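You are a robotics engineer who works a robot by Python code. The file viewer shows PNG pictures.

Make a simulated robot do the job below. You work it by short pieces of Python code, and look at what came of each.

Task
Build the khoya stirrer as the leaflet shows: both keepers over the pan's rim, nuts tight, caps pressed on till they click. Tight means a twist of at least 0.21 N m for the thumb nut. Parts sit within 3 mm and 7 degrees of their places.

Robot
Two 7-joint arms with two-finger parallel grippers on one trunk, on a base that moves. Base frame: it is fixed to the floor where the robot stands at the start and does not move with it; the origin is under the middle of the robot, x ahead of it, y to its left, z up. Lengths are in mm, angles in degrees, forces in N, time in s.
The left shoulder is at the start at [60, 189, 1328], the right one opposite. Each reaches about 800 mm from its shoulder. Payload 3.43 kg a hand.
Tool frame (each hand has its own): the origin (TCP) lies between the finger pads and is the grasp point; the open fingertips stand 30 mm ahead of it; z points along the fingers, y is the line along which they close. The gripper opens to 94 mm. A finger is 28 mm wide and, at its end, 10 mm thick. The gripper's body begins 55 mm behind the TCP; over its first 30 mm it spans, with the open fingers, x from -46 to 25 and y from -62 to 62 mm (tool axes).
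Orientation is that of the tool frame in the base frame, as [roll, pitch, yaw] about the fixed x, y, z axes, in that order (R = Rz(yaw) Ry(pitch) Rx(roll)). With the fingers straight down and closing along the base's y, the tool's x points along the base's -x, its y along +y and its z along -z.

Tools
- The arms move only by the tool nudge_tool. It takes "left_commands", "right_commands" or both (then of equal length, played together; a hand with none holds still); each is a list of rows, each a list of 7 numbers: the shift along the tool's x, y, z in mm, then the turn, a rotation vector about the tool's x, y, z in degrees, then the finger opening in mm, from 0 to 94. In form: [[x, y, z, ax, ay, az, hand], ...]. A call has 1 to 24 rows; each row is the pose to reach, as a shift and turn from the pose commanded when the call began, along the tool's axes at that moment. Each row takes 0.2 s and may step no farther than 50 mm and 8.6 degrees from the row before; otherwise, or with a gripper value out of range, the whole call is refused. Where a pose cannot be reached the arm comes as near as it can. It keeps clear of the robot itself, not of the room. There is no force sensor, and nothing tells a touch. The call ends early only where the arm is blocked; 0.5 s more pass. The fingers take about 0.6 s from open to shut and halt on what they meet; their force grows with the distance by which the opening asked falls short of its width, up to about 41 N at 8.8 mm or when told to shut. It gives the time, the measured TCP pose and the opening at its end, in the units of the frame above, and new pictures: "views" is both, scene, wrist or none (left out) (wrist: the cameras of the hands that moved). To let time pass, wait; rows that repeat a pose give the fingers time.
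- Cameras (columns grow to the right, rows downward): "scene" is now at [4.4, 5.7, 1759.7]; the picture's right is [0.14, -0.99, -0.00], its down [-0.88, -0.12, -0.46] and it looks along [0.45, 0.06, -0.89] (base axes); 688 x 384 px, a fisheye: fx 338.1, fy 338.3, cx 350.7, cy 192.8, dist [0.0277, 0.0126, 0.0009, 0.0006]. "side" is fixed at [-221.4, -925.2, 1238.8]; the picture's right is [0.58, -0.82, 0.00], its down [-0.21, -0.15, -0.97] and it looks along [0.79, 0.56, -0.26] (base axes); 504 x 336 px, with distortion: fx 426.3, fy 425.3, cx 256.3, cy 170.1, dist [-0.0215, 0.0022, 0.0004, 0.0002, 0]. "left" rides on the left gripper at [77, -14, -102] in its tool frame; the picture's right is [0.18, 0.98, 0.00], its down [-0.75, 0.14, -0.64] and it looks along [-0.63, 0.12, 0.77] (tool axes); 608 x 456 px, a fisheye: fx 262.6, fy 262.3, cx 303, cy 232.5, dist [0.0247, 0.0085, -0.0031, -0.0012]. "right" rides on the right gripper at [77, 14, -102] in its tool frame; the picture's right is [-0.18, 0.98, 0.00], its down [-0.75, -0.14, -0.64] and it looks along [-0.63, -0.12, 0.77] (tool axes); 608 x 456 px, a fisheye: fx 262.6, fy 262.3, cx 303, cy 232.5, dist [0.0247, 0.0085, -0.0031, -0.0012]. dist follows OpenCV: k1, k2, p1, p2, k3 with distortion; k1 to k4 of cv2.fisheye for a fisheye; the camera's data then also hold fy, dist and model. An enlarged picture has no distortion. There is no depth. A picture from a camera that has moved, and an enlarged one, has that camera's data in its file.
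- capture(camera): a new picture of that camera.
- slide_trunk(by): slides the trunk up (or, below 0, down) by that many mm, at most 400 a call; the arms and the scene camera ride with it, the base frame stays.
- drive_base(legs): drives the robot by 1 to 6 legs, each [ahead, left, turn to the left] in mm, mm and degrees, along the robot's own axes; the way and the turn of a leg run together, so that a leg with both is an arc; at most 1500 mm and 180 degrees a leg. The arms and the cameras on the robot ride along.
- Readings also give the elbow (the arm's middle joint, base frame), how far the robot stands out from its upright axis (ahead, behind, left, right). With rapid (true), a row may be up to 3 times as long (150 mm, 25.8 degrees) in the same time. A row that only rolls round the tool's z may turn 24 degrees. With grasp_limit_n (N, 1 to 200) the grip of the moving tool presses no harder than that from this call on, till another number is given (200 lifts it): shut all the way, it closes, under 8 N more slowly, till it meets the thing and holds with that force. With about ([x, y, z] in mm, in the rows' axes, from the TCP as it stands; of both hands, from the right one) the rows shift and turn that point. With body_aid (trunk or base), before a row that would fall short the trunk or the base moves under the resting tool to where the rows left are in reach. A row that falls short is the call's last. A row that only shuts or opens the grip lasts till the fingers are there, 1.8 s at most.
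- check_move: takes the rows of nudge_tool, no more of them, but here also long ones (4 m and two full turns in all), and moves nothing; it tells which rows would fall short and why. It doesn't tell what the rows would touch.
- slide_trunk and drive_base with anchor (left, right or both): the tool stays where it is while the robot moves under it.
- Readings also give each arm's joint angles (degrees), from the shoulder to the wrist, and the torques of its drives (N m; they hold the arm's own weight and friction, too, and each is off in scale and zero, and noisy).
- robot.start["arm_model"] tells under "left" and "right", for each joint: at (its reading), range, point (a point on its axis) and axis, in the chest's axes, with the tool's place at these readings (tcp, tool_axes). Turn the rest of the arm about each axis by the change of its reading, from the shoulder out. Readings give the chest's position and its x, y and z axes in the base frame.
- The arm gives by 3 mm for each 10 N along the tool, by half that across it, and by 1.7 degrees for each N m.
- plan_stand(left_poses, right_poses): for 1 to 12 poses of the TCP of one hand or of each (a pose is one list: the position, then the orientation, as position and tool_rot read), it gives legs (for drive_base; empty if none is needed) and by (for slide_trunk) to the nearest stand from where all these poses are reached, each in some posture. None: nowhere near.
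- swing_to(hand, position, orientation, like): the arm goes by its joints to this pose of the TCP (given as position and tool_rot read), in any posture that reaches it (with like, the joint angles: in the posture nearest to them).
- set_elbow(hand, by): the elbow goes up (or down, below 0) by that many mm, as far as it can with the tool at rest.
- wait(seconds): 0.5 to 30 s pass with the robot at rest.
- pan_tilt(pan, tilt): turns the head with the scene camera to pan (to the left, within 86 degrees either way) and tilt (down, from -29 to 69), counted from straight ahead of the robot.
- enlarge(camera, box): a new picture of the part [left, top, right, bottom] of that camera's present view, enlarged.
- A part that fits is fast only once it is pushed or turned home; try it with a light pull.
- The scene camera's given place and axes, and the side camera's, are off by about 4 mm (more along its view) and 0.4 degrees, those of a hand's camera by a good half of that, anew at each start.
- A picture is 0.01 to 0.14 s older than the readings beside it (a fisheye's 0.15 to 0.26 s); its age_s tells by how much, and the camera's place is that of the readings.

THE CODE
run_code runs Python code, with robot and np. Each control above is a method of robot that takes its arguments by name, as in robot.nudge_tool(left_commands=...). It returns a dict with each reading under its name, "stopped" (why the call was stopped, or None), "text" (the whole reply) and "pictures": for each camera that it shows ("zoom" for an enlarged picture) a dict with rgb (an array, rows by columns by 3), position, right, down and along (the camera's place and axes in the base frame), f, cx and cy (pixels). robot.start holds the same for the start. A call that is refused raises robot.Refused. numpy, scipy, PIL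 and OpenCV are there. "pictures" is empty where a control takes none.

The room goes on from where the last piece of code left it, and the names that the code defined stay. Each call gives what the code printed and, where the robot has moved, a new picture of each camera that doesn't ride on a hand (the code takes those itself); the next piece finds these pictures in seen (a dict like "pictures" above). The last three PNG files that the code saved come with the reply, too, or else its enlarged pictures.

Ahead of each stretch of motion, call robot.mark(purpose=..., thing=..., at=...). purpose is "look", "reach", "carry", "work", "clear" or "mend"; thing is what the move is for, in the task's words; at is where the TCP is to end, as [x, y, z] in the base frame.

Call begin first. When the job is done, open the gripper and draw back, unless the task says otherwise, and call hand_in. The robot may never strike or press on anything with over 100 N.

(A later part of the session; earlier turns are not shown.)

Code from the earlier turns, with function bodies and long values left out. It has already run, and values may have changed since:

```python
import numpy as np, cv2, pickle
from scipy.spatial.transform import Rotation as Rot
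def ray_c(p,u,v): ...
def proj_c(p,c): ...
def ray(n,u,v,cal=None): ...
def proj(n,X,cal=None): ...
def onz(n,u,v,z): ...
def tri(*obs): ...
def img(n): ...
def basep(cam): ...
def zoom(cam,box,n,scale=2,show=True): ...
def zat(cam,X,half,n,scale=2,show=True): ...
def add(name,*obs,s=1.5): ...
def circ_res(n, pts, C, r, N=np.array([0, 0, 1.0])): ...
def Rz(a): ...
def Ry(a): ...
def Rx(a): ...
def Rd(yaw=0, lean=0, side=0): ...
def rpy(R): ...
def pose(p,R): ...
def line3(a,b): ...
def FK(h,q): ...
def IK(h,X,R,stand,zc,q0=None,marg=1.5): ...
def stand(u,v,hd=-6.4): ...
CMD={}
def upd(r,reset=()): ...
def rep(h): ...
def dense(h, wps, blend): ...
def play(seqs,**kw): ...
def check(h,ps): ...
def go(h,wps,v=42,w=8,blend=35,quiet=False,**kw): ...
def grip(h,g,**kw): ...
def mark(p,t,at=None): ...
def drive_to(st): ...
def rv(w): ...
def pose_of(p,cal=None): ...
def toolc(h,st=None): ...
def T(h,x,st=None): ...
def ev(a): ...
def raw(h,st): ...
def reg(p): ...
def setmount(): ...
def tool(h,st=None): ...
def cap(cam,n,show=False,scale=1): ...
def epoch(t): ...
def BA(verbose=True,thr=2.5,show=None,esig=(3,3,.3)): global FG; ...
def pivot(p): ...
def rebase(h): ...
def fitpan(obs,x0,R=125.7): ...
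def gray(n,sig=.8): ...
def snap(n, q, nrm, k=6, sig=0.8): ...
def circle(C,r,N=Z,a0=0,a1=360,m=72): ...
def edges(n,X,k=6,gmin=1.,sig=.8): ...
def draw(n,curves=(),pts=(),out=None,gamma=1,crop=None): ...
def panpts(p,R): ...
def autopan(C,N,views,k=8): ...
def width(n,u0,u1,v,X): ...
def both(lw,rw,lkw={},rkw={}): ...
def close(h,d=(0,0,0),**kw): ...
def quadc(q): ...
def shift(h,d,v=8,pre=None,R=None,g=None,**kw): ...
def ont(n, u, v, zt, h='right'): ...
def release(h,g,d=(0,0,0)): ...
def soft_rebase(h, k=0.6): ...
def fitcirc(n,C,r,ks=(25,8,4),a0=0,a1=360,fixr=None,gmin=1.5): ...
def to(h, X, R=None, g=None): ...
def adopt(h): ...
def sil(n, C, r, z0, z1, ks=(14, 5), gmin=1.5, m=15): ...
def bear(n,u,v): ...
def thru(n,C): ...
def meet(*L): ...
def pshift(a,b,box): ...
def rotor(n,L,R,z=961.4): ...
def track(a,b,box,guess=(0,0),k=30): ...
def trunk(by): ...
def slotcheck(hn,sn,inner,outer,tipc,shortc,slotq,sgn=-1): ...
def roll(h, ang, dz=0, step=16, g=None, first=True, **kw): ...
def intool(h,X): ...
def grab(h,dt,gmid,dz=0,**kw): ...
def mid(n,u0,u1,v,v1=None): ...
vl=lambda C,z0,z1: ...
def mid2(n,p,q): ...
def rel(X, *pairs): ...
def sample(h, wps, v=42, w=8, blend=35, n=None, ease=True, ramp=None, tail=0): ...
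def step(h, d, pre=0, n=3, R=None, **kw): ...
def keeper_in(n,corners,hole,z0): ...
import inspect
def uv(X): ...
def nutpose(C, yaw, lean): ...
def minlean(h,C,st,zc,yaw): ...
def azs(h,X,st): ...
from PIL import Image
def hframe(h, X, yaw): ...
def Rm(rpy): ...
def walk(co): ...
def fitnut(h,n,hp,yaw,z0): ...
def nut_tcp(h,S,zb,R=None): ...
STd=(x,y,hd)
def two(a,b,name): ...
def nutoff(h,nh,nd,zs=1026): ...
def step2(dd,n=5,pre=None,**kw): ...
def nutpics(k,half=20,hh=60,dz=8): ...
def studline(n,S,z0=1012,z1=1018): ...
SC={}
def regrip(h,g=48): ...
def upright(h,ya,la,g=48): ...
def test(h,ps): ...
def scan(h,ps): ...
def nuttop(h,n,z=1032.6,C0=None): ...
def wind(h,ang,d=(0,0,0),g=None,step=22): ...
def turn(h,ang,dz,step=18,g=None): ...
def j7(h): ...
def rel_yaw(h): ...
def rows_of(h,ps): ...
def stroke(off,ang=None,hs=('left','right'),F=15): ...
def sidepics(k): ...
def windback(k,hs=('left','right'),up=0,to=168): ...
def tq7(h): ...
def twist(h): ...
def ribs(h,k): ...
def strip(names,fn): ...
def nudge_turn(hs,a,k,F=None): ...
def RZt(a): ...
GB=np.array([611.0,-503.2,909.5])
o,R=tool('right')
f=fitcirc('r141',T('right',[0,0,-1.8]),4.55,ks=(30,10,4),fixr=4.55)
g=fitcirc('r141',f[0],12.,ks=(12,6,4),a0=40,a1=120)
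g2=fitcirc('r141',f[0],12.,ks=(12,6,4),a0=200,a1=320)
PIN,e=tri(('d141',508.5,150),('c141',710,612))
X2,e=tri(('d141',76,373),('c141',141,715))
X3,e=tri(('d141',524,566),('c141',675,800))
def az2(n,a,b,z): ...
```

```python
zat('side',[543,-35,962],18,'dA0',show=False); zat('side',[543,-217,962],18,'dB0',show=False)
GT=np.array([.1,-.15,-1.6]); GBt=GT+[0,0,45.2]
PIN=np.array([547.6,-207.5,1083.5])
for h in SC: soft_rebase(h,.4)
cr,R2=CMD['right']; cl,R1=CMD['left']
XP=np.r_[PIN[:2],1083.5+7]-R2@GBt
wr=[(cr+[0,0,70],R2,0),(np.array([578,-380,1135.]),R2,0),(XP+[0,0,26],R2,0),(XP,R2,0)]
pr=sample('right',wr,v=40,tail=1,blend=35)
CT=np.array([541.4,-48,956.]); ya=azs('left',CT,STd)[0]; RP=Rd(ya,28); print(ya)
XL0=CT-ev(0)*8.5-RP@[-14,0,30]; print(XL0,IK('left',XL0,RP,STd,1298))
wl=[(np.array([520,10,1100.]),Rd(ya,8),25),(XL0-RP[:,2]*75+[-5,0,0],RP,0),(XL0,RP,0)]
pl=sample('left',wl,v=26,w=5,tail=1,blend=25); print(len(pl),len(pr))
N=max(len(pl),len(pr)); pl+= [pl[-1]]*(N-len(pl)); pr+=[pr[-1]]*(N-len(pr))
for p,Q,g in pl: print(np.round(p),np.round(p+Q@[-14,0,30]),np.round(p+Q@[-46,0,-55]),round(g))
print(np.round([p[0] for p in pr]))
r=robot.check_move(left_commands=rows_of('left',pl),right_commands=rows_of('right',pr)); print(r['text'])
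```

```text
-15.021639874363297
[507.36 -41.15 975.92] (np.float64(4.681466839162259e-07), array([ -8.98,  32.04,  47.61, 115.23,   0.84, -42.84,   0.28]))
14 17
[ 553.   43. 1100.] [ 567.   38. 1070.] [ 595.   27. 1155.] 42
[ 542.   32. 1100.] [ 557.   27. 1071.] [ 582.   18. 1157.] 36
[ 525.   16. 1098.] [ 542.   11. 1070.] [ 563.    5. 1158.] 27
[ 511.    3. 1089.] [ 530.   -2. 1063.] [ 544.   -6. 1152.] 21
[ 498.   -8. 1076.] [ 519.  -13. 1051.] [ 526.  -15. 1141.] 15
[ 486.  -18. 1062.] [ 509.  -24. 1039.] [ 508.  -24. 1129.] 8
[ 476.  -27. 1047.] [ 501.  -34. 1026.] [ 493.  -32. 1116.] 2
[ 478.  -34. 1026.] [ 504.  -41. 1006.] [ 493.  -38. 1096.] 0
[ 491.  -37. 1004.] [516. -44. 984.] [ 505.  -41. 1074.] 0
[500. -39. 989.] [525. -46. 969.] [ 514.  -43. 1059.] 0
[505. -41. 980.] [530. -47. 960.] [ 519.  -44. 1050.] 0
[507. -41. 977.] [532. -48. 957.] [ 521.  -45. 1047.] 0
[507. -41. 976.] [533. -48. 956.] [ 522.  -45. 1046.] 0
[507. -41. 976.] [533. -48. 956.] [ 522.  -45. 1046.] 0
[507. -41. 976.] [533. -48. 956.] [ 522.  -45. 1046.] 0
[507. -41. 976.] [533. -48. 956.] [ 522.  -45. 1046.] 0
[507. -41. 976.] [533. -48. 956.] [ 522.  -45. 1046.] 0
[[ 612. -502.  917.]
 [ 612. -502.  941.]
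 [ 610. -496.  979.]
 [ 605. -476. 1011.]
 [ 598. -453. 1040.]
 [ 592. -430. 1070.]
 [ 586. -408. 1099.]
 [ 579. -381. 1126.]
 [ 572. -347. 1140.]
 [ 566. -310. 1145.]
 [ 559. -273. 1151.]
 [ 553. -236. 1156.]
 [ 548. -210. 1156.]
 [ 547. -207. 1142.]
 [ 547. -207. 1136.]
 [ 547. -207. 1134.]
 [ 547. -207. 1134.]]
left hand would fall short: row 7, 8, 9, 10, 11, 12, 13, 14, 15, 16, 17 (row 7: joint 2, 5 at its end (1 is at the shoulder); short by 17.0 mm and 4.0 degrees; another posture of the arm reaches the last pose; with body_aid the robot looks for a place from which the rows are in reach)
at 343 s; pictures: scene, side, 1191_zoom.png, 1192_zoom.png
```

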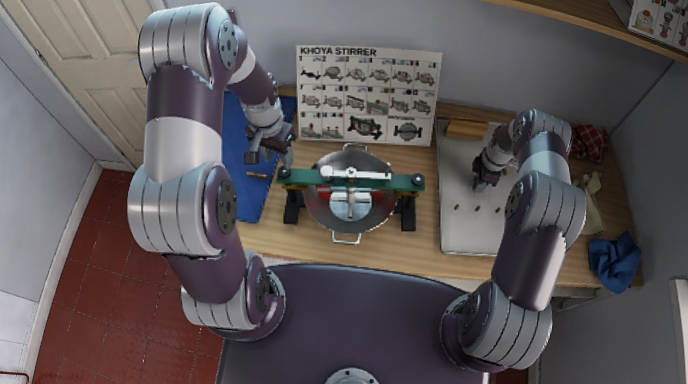

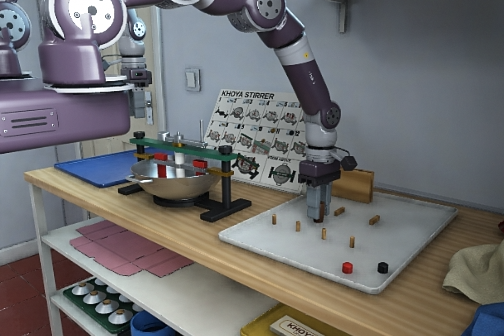

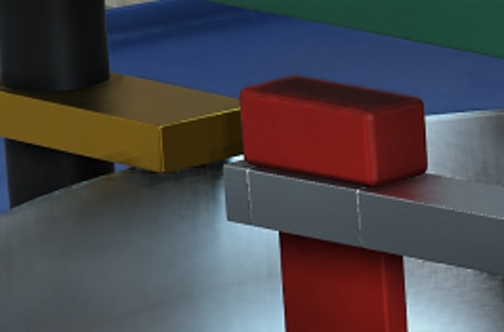

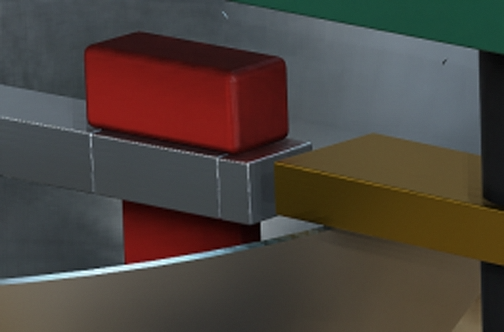

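```python
def planar(h,wps,d0,d1=0,n=15):
    # wps: (pos, lean, grip); the lean stays in the arm's plane, the roll offset goes from d0 to d1
    from scipy.interpolate import PchipInterpolator
    A=np.array([np.r_[p,l,g] for p,l,g in wps]); s=np.r_[0,np.cumsum(np.linalg.norm(np.diff(A[:,:3],axis=0),axis=1))]
    wt=np.array([.25,.65]+[1]*(n-7)+[.7,.4,.16,.04,.004]); k=np.cumsum(wt)/wt.sum(); F=PchipInterpolator(s/s[-1],A)
    out=[]
    for x in k:
        a=F(x); az=azs(h,a[:3],STd)[0]; dl=d0+(d1-d0)*min(1,x*1.6)
        out.append((a[:3],Rd(az,a[3])@Rot.from_rotvec([0,0,-dl],degrees=True).as_matrix(),a[4]))
    return out
y_=np.degrees(np.arctan2(-R1[1,0],-R1[0,0])); d0=y_-azs('left',cl,STd)[0]
ya=azs('left',XL0,STd)[0]; RP=Rd(ya,28); XL0=CT-ev(0)*8.5-RP@[-14,0,30]
pl=planar('left',[(cl,0,44),([520,5,1092],5,25),([496,-32,1050],17,0),([497,-39,1005],26,0),(XL0,28,0)],d0,n=16)
for p,Q,g in pl: print(np.round(p),np.round(p+Q@[-14,0,30]),np.round(p+Q@[-46,0,-55]),round(g))
pl+=[pl[-1]]*(len(pr)-len(pl))
r=robot.check_move(left_commands=rows_of('left',pl),right_commands=rows_of('right',pr)); print(r['text'])
if 'every row' in r['text']:
    mark('carry','brown grip',XP)
    play({'left':pl,'right':pr}); rep('left'); rep('right')
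    zat('left',CT,75,'l144'); zat('side',[543,-80,975],40,'d144'); cap('scene','c144',True,2)
```

```text
[ 554.   44. 1100.] [ 567.   39. 1070.] [ 597.   27. 1155.] 43
[ 546.   35. 1099.] [ 559.   30. 1069.] [ 588.   19. 1155.] 39
[ 534.   22. 1097.] [ 548.   17. 1067.] [ 575.    6. 1154.] 34
[ 524.   10. 1094.] [ 539.    5. 1065.] [ 563.   -5. 1152.] 28
[ 515.   -2. 1088.] [ 531.   -7. 1060.] [ 552.  -16. 1148.] 20
[ 506.  -15. 1078.] [ 524.  -20. 1050.] [ 539.  -27. 1140.] 11
[ 498.  -26. 1063.] [ 518.  -31. 1038.] [ 529.  -36. 1128.] 3
[ 496.  -32. 1049.] [ 518.  -38. 1024.] [ 523.  -39. 1115.] 0
[ 496.  -36. 1032.] [ 519.  -42. 1009.] [ 518.  -42. 1100.] 0
[ 497.  -38. 1014.] [521. -45. 993.] [ 515.  -43. 1083.] 0
[498. -40. 997.] [523. -47. 977.] [ 514.  -44. 1067.] 0
[503. -41. 986.] [528. -48. 966.] [ 517.  -45. 1056.] 0
[506. -41. 979.] [531. -48. 959.] [ 520.  -45. 1049.] 0
[507. -41. 977.] [533. -48. 957.] [ 521.  -45. 1047.] 0
[507. -41. 976.] [533. -48. 956.] [ 522.  -45. 1046.] 0
[507. -41. 976.] [533. -48. 956.] [ 522.  -45. 1046.] 0
every row is in reach
left t=347.0 pos [507.86 -43.06 976.13] rot [180.0, 28.1, 164.5] grip 0.1 err [ 0.45 -2.1   0.22] [ 0.    0.05 -0.21] stopped None
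   q [-9.1, 28.6, 52.2, 111.9, 0.3, -40.8, 0.0] tq [-0.37, -7.37, -7.03, -1.18, -0.05, -0.51, 0.12] chest [129.8, -137.4, 1298.4]
right t=347.0 pos [ 547.74 -207.87 1133.91] rot [179.8, 0.0, -100.2] grip 26.2 err [ 0.26 -0.5  -0.19] [0.08 0.16 0.09] stopped None
   q [-24.7, 17.4, 35.4, 85.5, 0.1, 41.7, -62.0] tq [1.39, -13.33, -8.6, -4.34, -0.1, -0.15, -0.03] chest [129.8, -137.4, 1298.4]
at 347 s; pictures: scene, side, l144.png, d144.png, c144.png
```

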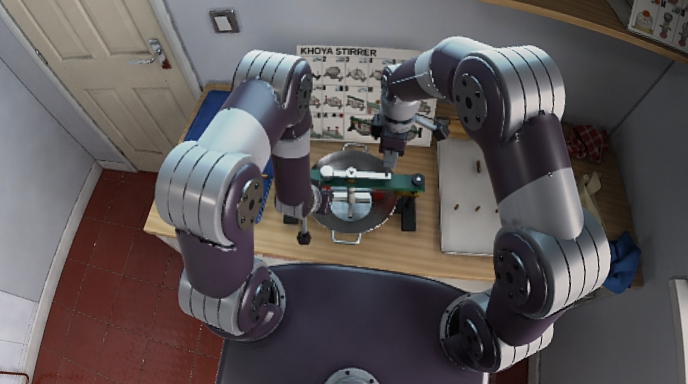

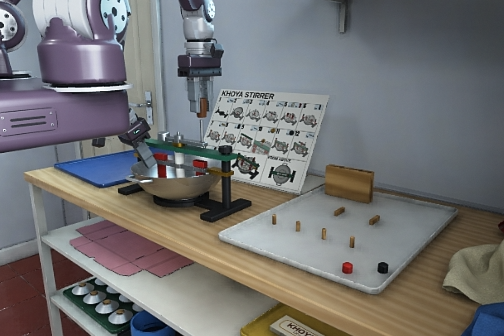

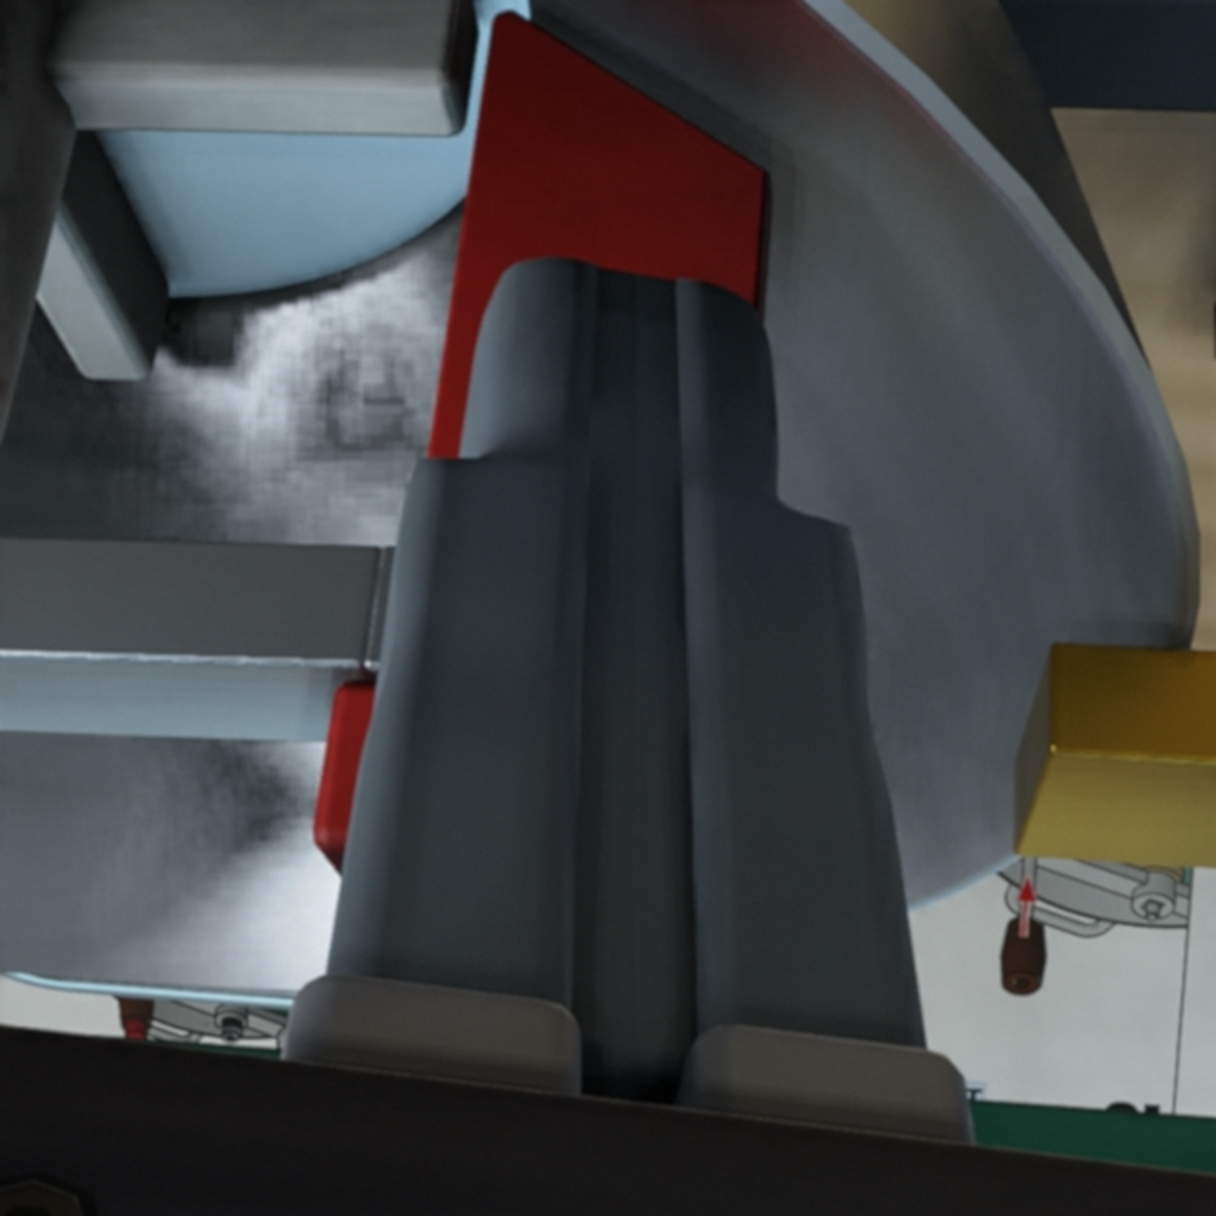

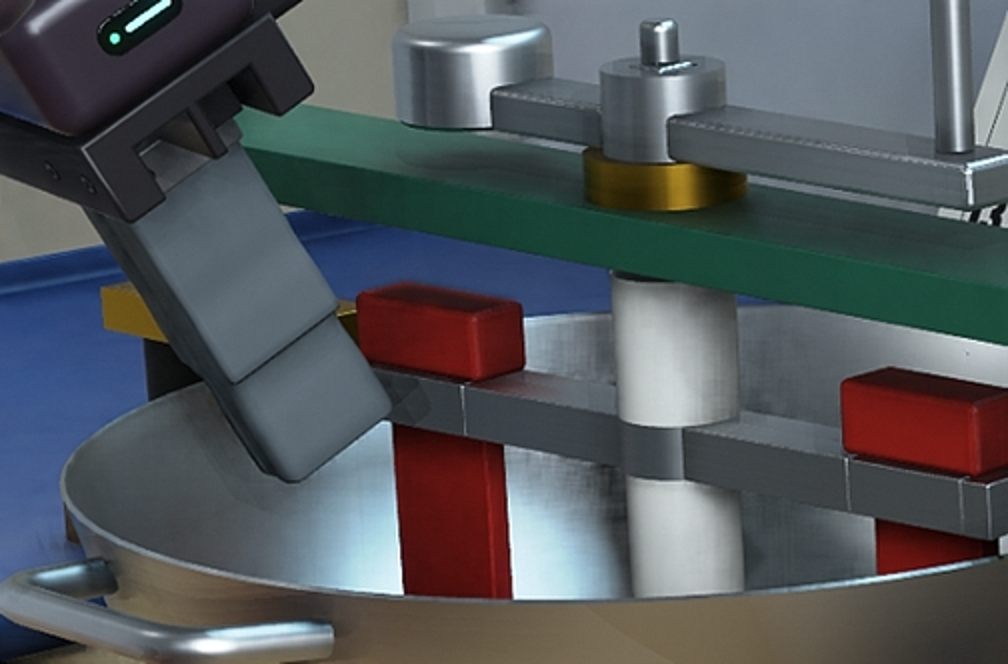

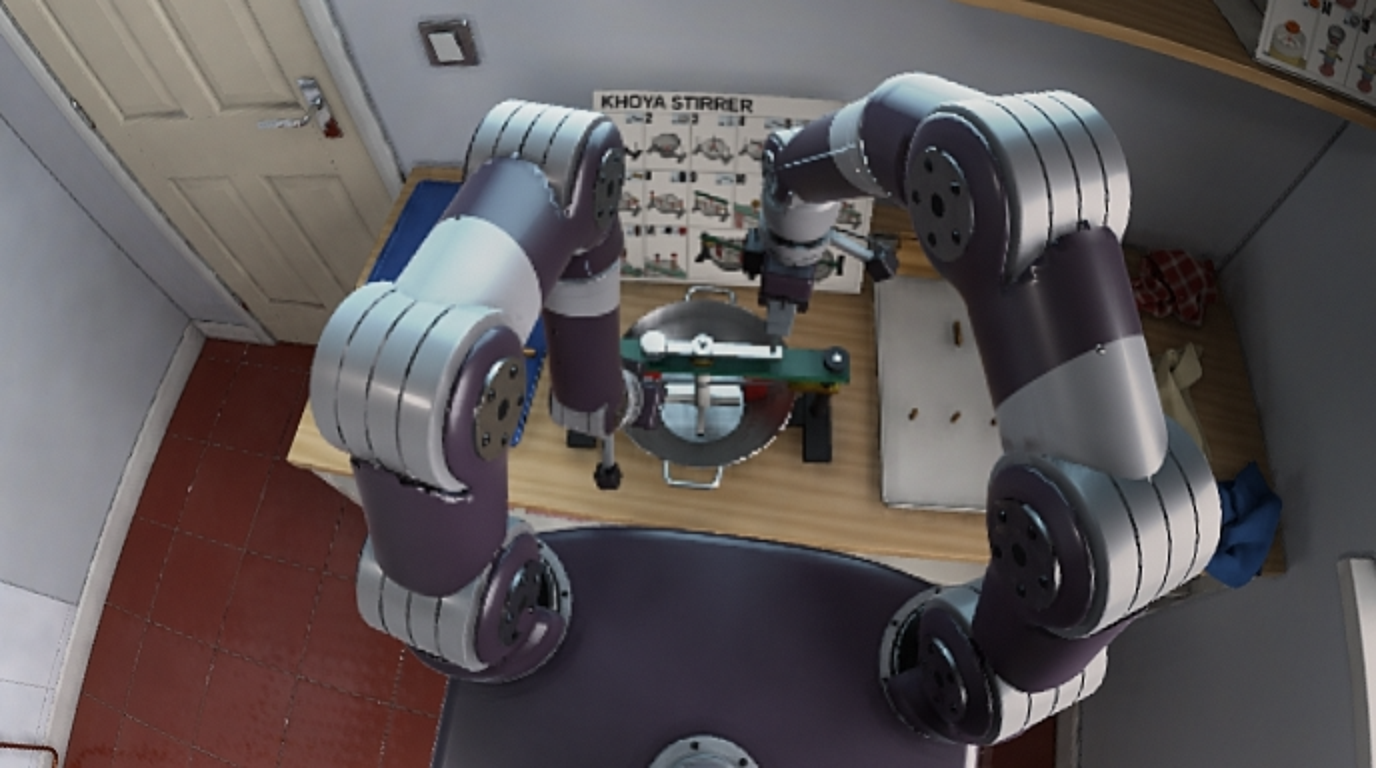

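```python
zat('right',PIN,70,'r145'); zat('side',PIN+[0,0,14],26,'d145')
def armangle(k):
    zat('side',[543,-217,962],18,'dB%d'%k,show=False); zat('scene',[550,-180,960],22,'cB%d'%k,show=False)
```

```text
at 347 s; pictures: r145.png, d145.png
```

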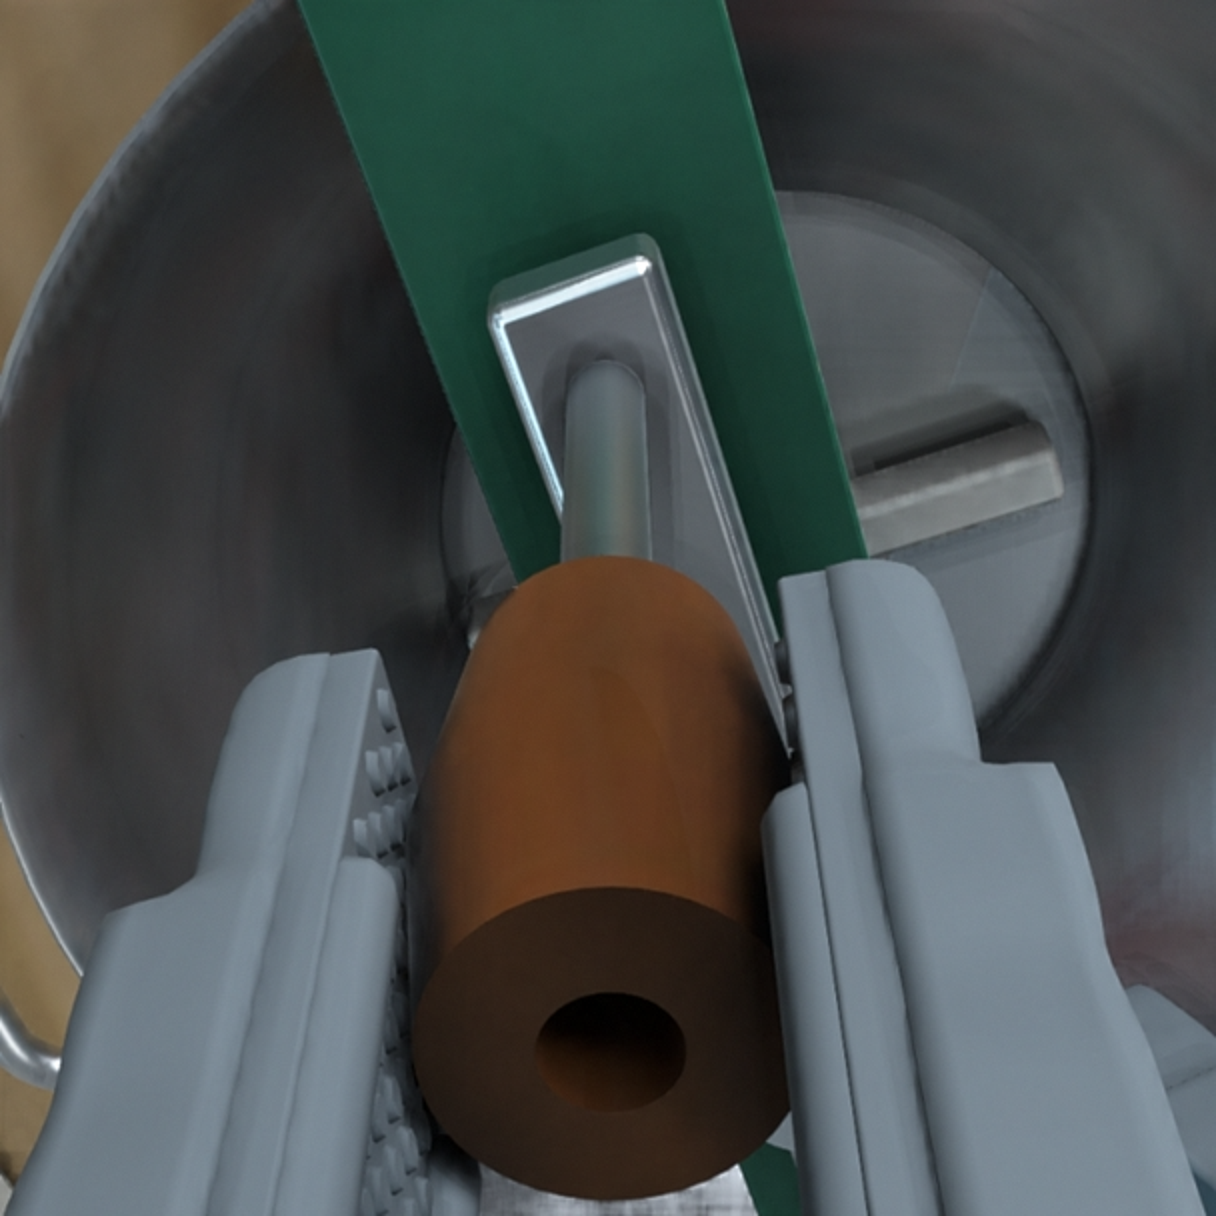

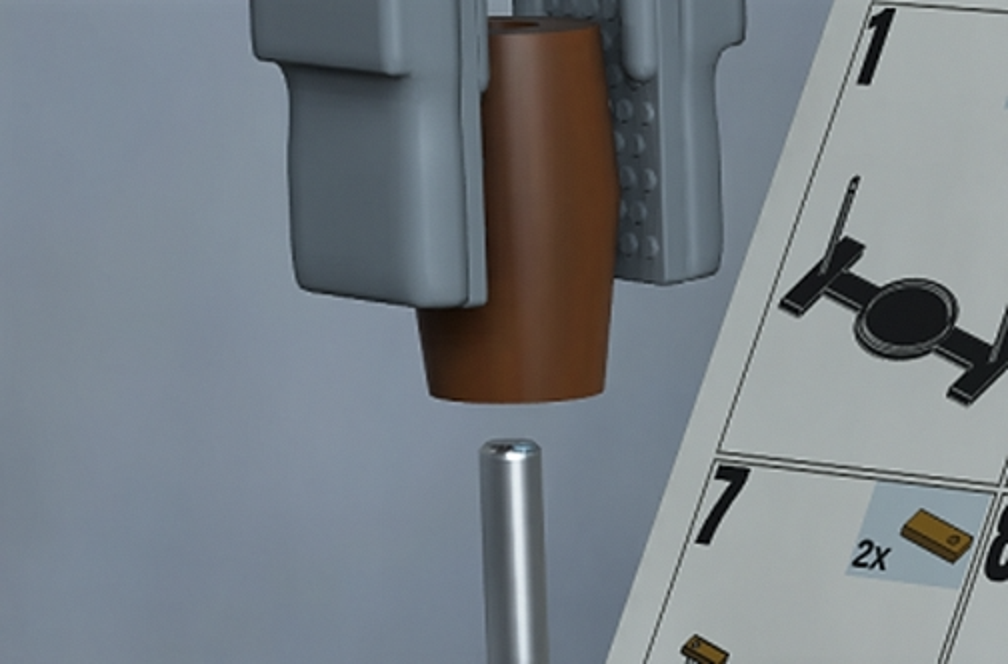

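```python
sp=sil('r145',PIN,3.85,1040,1062,ks=(14,6))
fb=fitcirc('r145',T('right',GBt),11.35,ks=(20,8,4),a0=215,a1=305,fixr=11.35); print(fb,T('right',GT))
dG=rel(PIN,(bear('d145',517,392),bear('d145',510.5,448)),(thru('r145',fb[0]),sp))
dG2=rel(PIN,(bear('d145',517,392),bear('d145',510.5,448)),(bear('r145',611,1051),sp))
cl,R1=CMD['left']; cr,R2=CMD['right']; d=np.r_[.85*dG,0]
mark('mend','slotted arm',cl+[9.5,0,0])
play({'left':[(cl+ev(-1)*9.5*x,R1,0) for x in (.4,.72,.92,1,1)],'right':[(cr+d+[0,0,-5*x],R2,0) for x in (0,.4,.85,.99,1)]}); rep('left'); rep('right')
zat('side',[543,-217,962],18,'dB1',show=False)
im=Image.new('RGB',(1008,1328)); im.paste(img('dB0'),(0,0)); im.paste(img('dB1'),(0,664)); im.save('dB.png')
zat('scene',[550,-170,960],30,'c146'); zat('side',PIN+[0,0,10],26,'d146'); zat('right',PIN,70,'r146',show=False)
```

```text
sil r145 r 4.01 mad [0.02 0.12] 28
(array([ 547.82, -207.83, 1090.31]), np.float64(11.348738386902872), 61, np.float64(0.2655578740950546)) [ 547.88 -208.   1135.51]
offsets [ 1.1  -0.09] -> shift [0.97 2.41] res [-0.  0.]
offsets [ 1.1  -0.03] -> shift [0.88 2.31] res [0. 0.]
left t=348.3 pos [518.47 -42.67 977.57] rot [180.0, 27.9, 164.6] grip 0.1 err [ 1.56 -1.54  1.66] [ 0.07 -0.08 -0.25] stopped None
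   q [-8.5, 29.0, 51.1, 110.8, -0.1, -39.0, -0.2] tq [0.29, -7.27, -7.21, -1.09, -0.13, -0.53, 0.08] chest [129.9, -137.4, 1298.4]
right t=348.3 pos [ 547.8  -205.2  1127.86] rot [179.8, 0.0, -100.2] grip 26.2 err [-0.51  0.12 -1.24] [-0.04  0.16  0.05] stopped None
   q [-25.0, 18.3, 35.6, 85.0, 0.1, 41.1, -61.6] tq [1.16, -13.72, -8.38, -4.36, -0.02, -0.16, 0.0] chest [129.9, -137.4, 1298.4]
at 348 s; pictures: scene, side, dB.png, c146.png, d146.png
```

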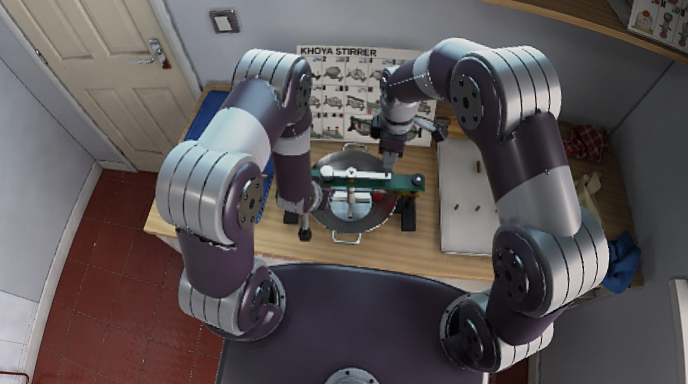

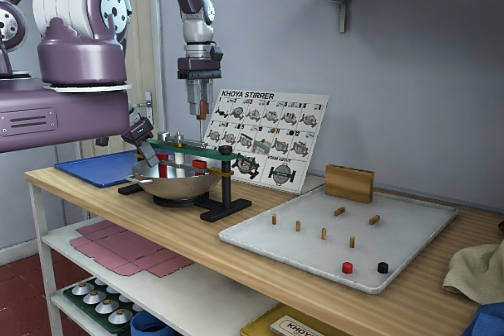

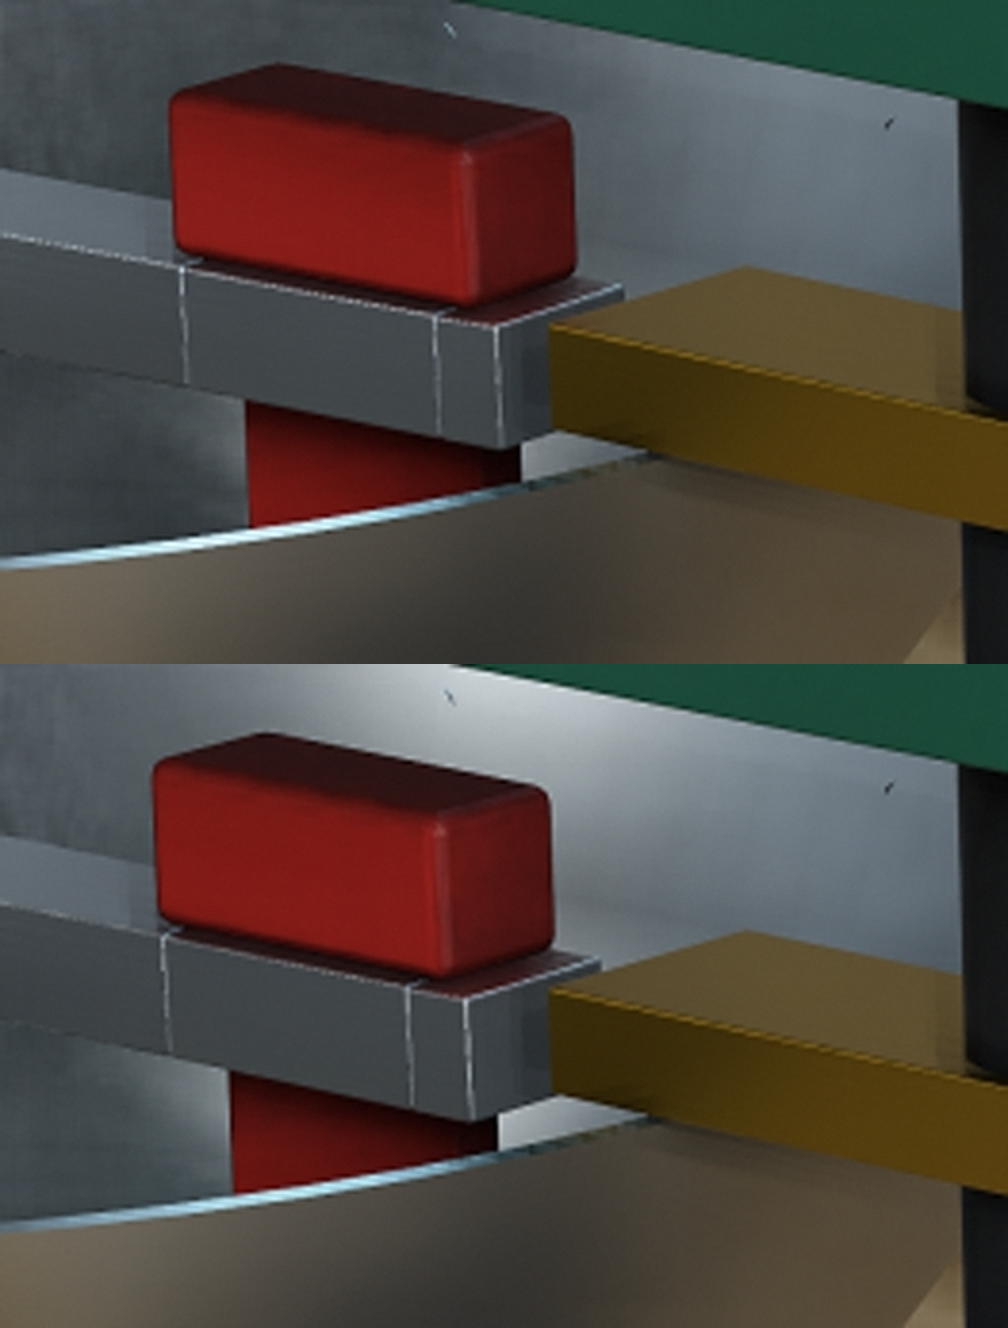

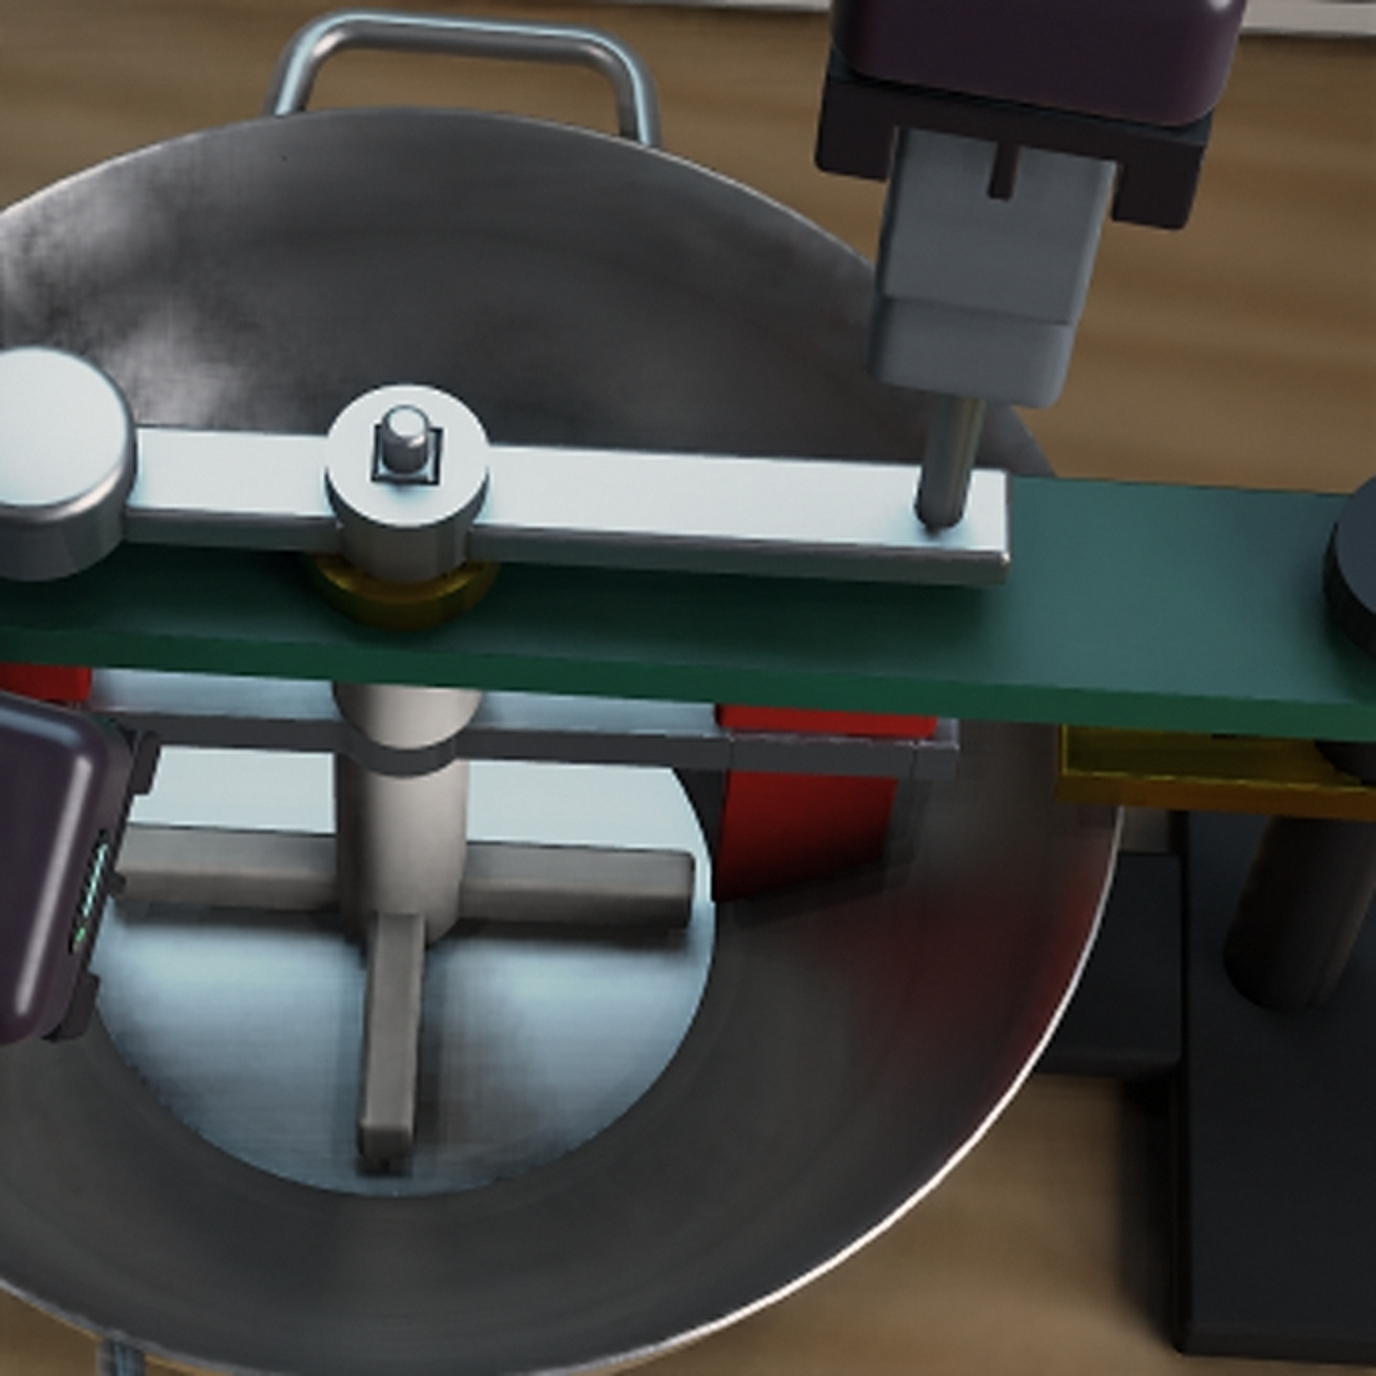

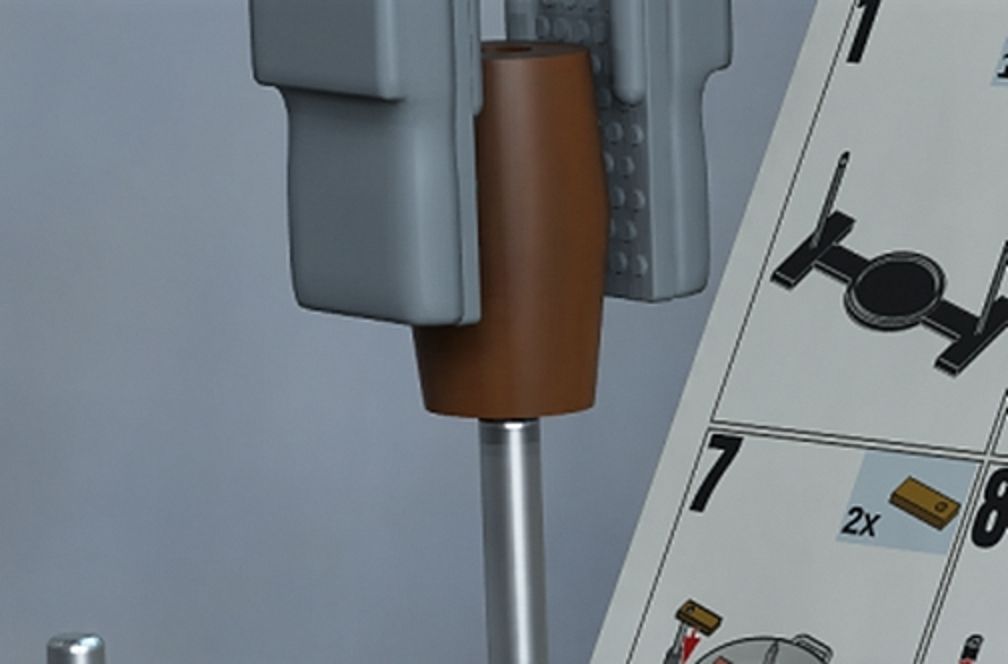

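```python
print('arm',az2('c146',(160,712),(955,745),961.4),'bridge',az2('c146',(0,627),(1376,705),1008.3),'foot',az2('c146',(130,826),(690,854),905))
sp=sil('r146',PIN,3.85,1040,1062,ks=(14,6))
fb=fitcirc('r146',T('right',GBt),11.35,ks=(20,8,4),a0=215,a1=305,fixr=11.35); print(fb,T('right',GT))
pb=fitcirc('r146',np.r_[PIN[:2],1028.5],3.95,ks=(25,8,4),a0=200,a1=300,fixr=3.95,gmin=.5); print('pin base',pb,'axis there',T('right',GT+[0,0,T('right',GT)[2]-1028.5]))
sc=sil('c146',PIN,3.85,1036,1062,ks=(20,8))
ft=T('right',[0,0,30]); Rr=tool('right')[1]
for sg in (1,-1): print(sg,T('right',[0,sg*20,30]),proj('c146',T('right',[14,sg*20,28])),proj('c146',T('right',[-14,sg*20,28])))
print('pin in scene',proj('c146',np.r_[PIN[:2],1050]),sc)
dG=rel(PIN,(bear('d146',509.5,406),bear('d146',510,428)),(thru('r146',fb[0]),sp))
img('r146').save('r146.png')
```

```text
arm 88.64 bridge 87.63 foot 88.13
  sil r146 r 4.02 mad [0.02 0.21] 22
(array([ 547.71, -205.79, 1084.26]), np.float64(10.859922560831684), 72, np.float64(0.23336455830663283)) [ 547.94 -205.32 1129.46]
pin base (array([ 547.08, -206.27, 1028.5 ]), np.float64(3.9501779510557733), 56, np.float64(0.177936464505404)) axis there [ 547.63 -205.4  1028.5 ]
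  sil c146 r 3.90 mad [0.08 0.06] 25
1 [ 528.01 -201.76 1097.91] [1045.99  388.6 ] [854.65 356.44]
-1 [ 567.41 -208.69 1097.8 ] [1083.01  163.41] [896.12 132.77]
pin in scene [952.2  436.24] (array([ 547.58, -207.59]), array([0.19, 0.98]))
offsets [0.05 0.23] -> shift [-0.34 -0.25] res [0. 0.]
at 348 s; pictures: r146.png
```

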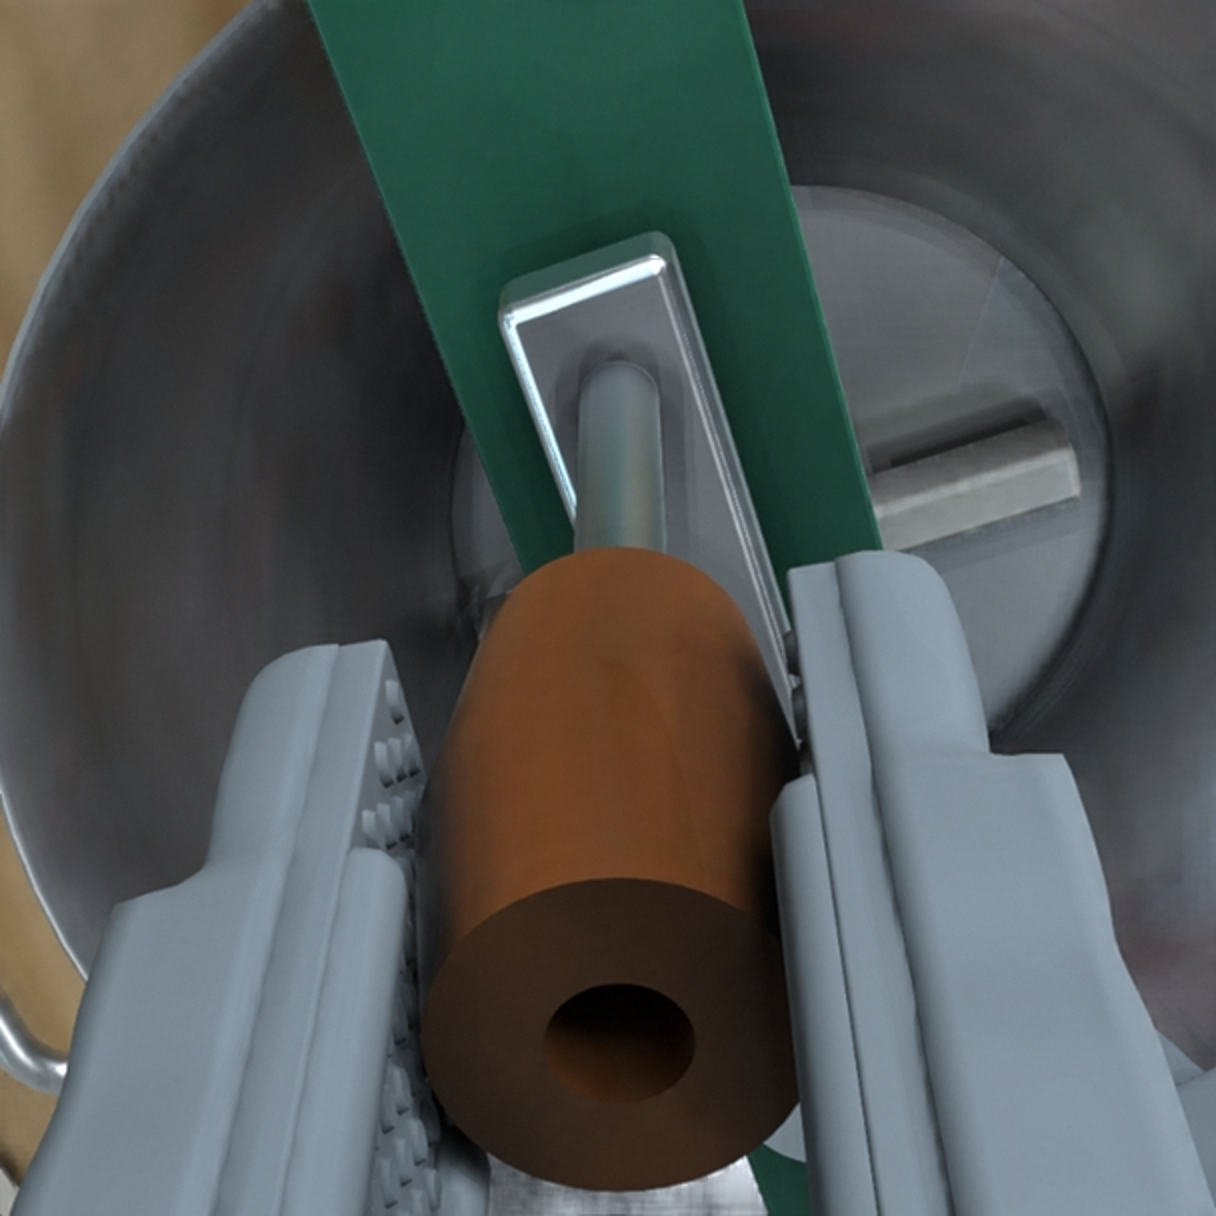

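```python
cl,R1=CMD['left']; cr,R2=CMD['right']
XPK=np.array([545,70,1115.])
pl=planar('left',[(cl,28,0),([498,-40,1003],26,0),([495,-30,1052],17,0),([515,15,1100],5,0),(XPK,0,0)],0,n=14)
pl=[(cl+[-3.5,0,.5],R1,0)]+pl[1:]
d=np.array([-.28,-.32,0]); zs=[0,-2,-4.5,-7,-9,-9.8,-10]; pr=[(cr+d+[0,0,z],R2,0) for z in zs]; pr+=[pr[-1]]*(len(pl)-len(pr))
r=robot.check_move(left_commands=rows_of('left',pl),right_commands=rows_of('right',pr)); print(r['text'])
if 'every row' in r['text']:
    mark('carry','brown grip',cr+d+[0,0,-57])
    play({'left':pl,'right':pr}); rep('left'); rep('right')
    zat('side',PIN+[0,0,0],26,'d147'); zat('right',PIN,70,'r147'); zat('scene',[550,-122,960],45,'c147')
```

```text
every row is in reach
left t=351.4 pos [ 545.22   69.84 1116.24] rot [-179.8, -0.2, -174.6] grip 0.1 err [ 0.22 -0.16  1.24] [-0.15 -0.    0.25] stopped None
   q [11.6, 19.3, 22.0, 112.1, 0.3, 26.6, 0.2] tq [0.02, -7.61, -8.72, -3.57, -0.05, 0.04, 0.15] chest [129.5, -138.1, 1302.6]
right t=351.4 pos [ 548.63 -205.   1120.84] rot [179.8, -0.1, -100.2] grip 26.2 err [0.6  0.64 1.74] [-0.04  0.18  0.07] stopped None
   q [-25.0, 18.3, 38.8, 82.9, 0.0, 40.0, -61.6] tq [1.11, -13.22, -8.59, -4.35, -0.01, -0.12, -0.03] chest [129.5, -138.1, 1302.6]
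at 351 s; pictures: scene, side, d147.png, r147.png, c147.png
```

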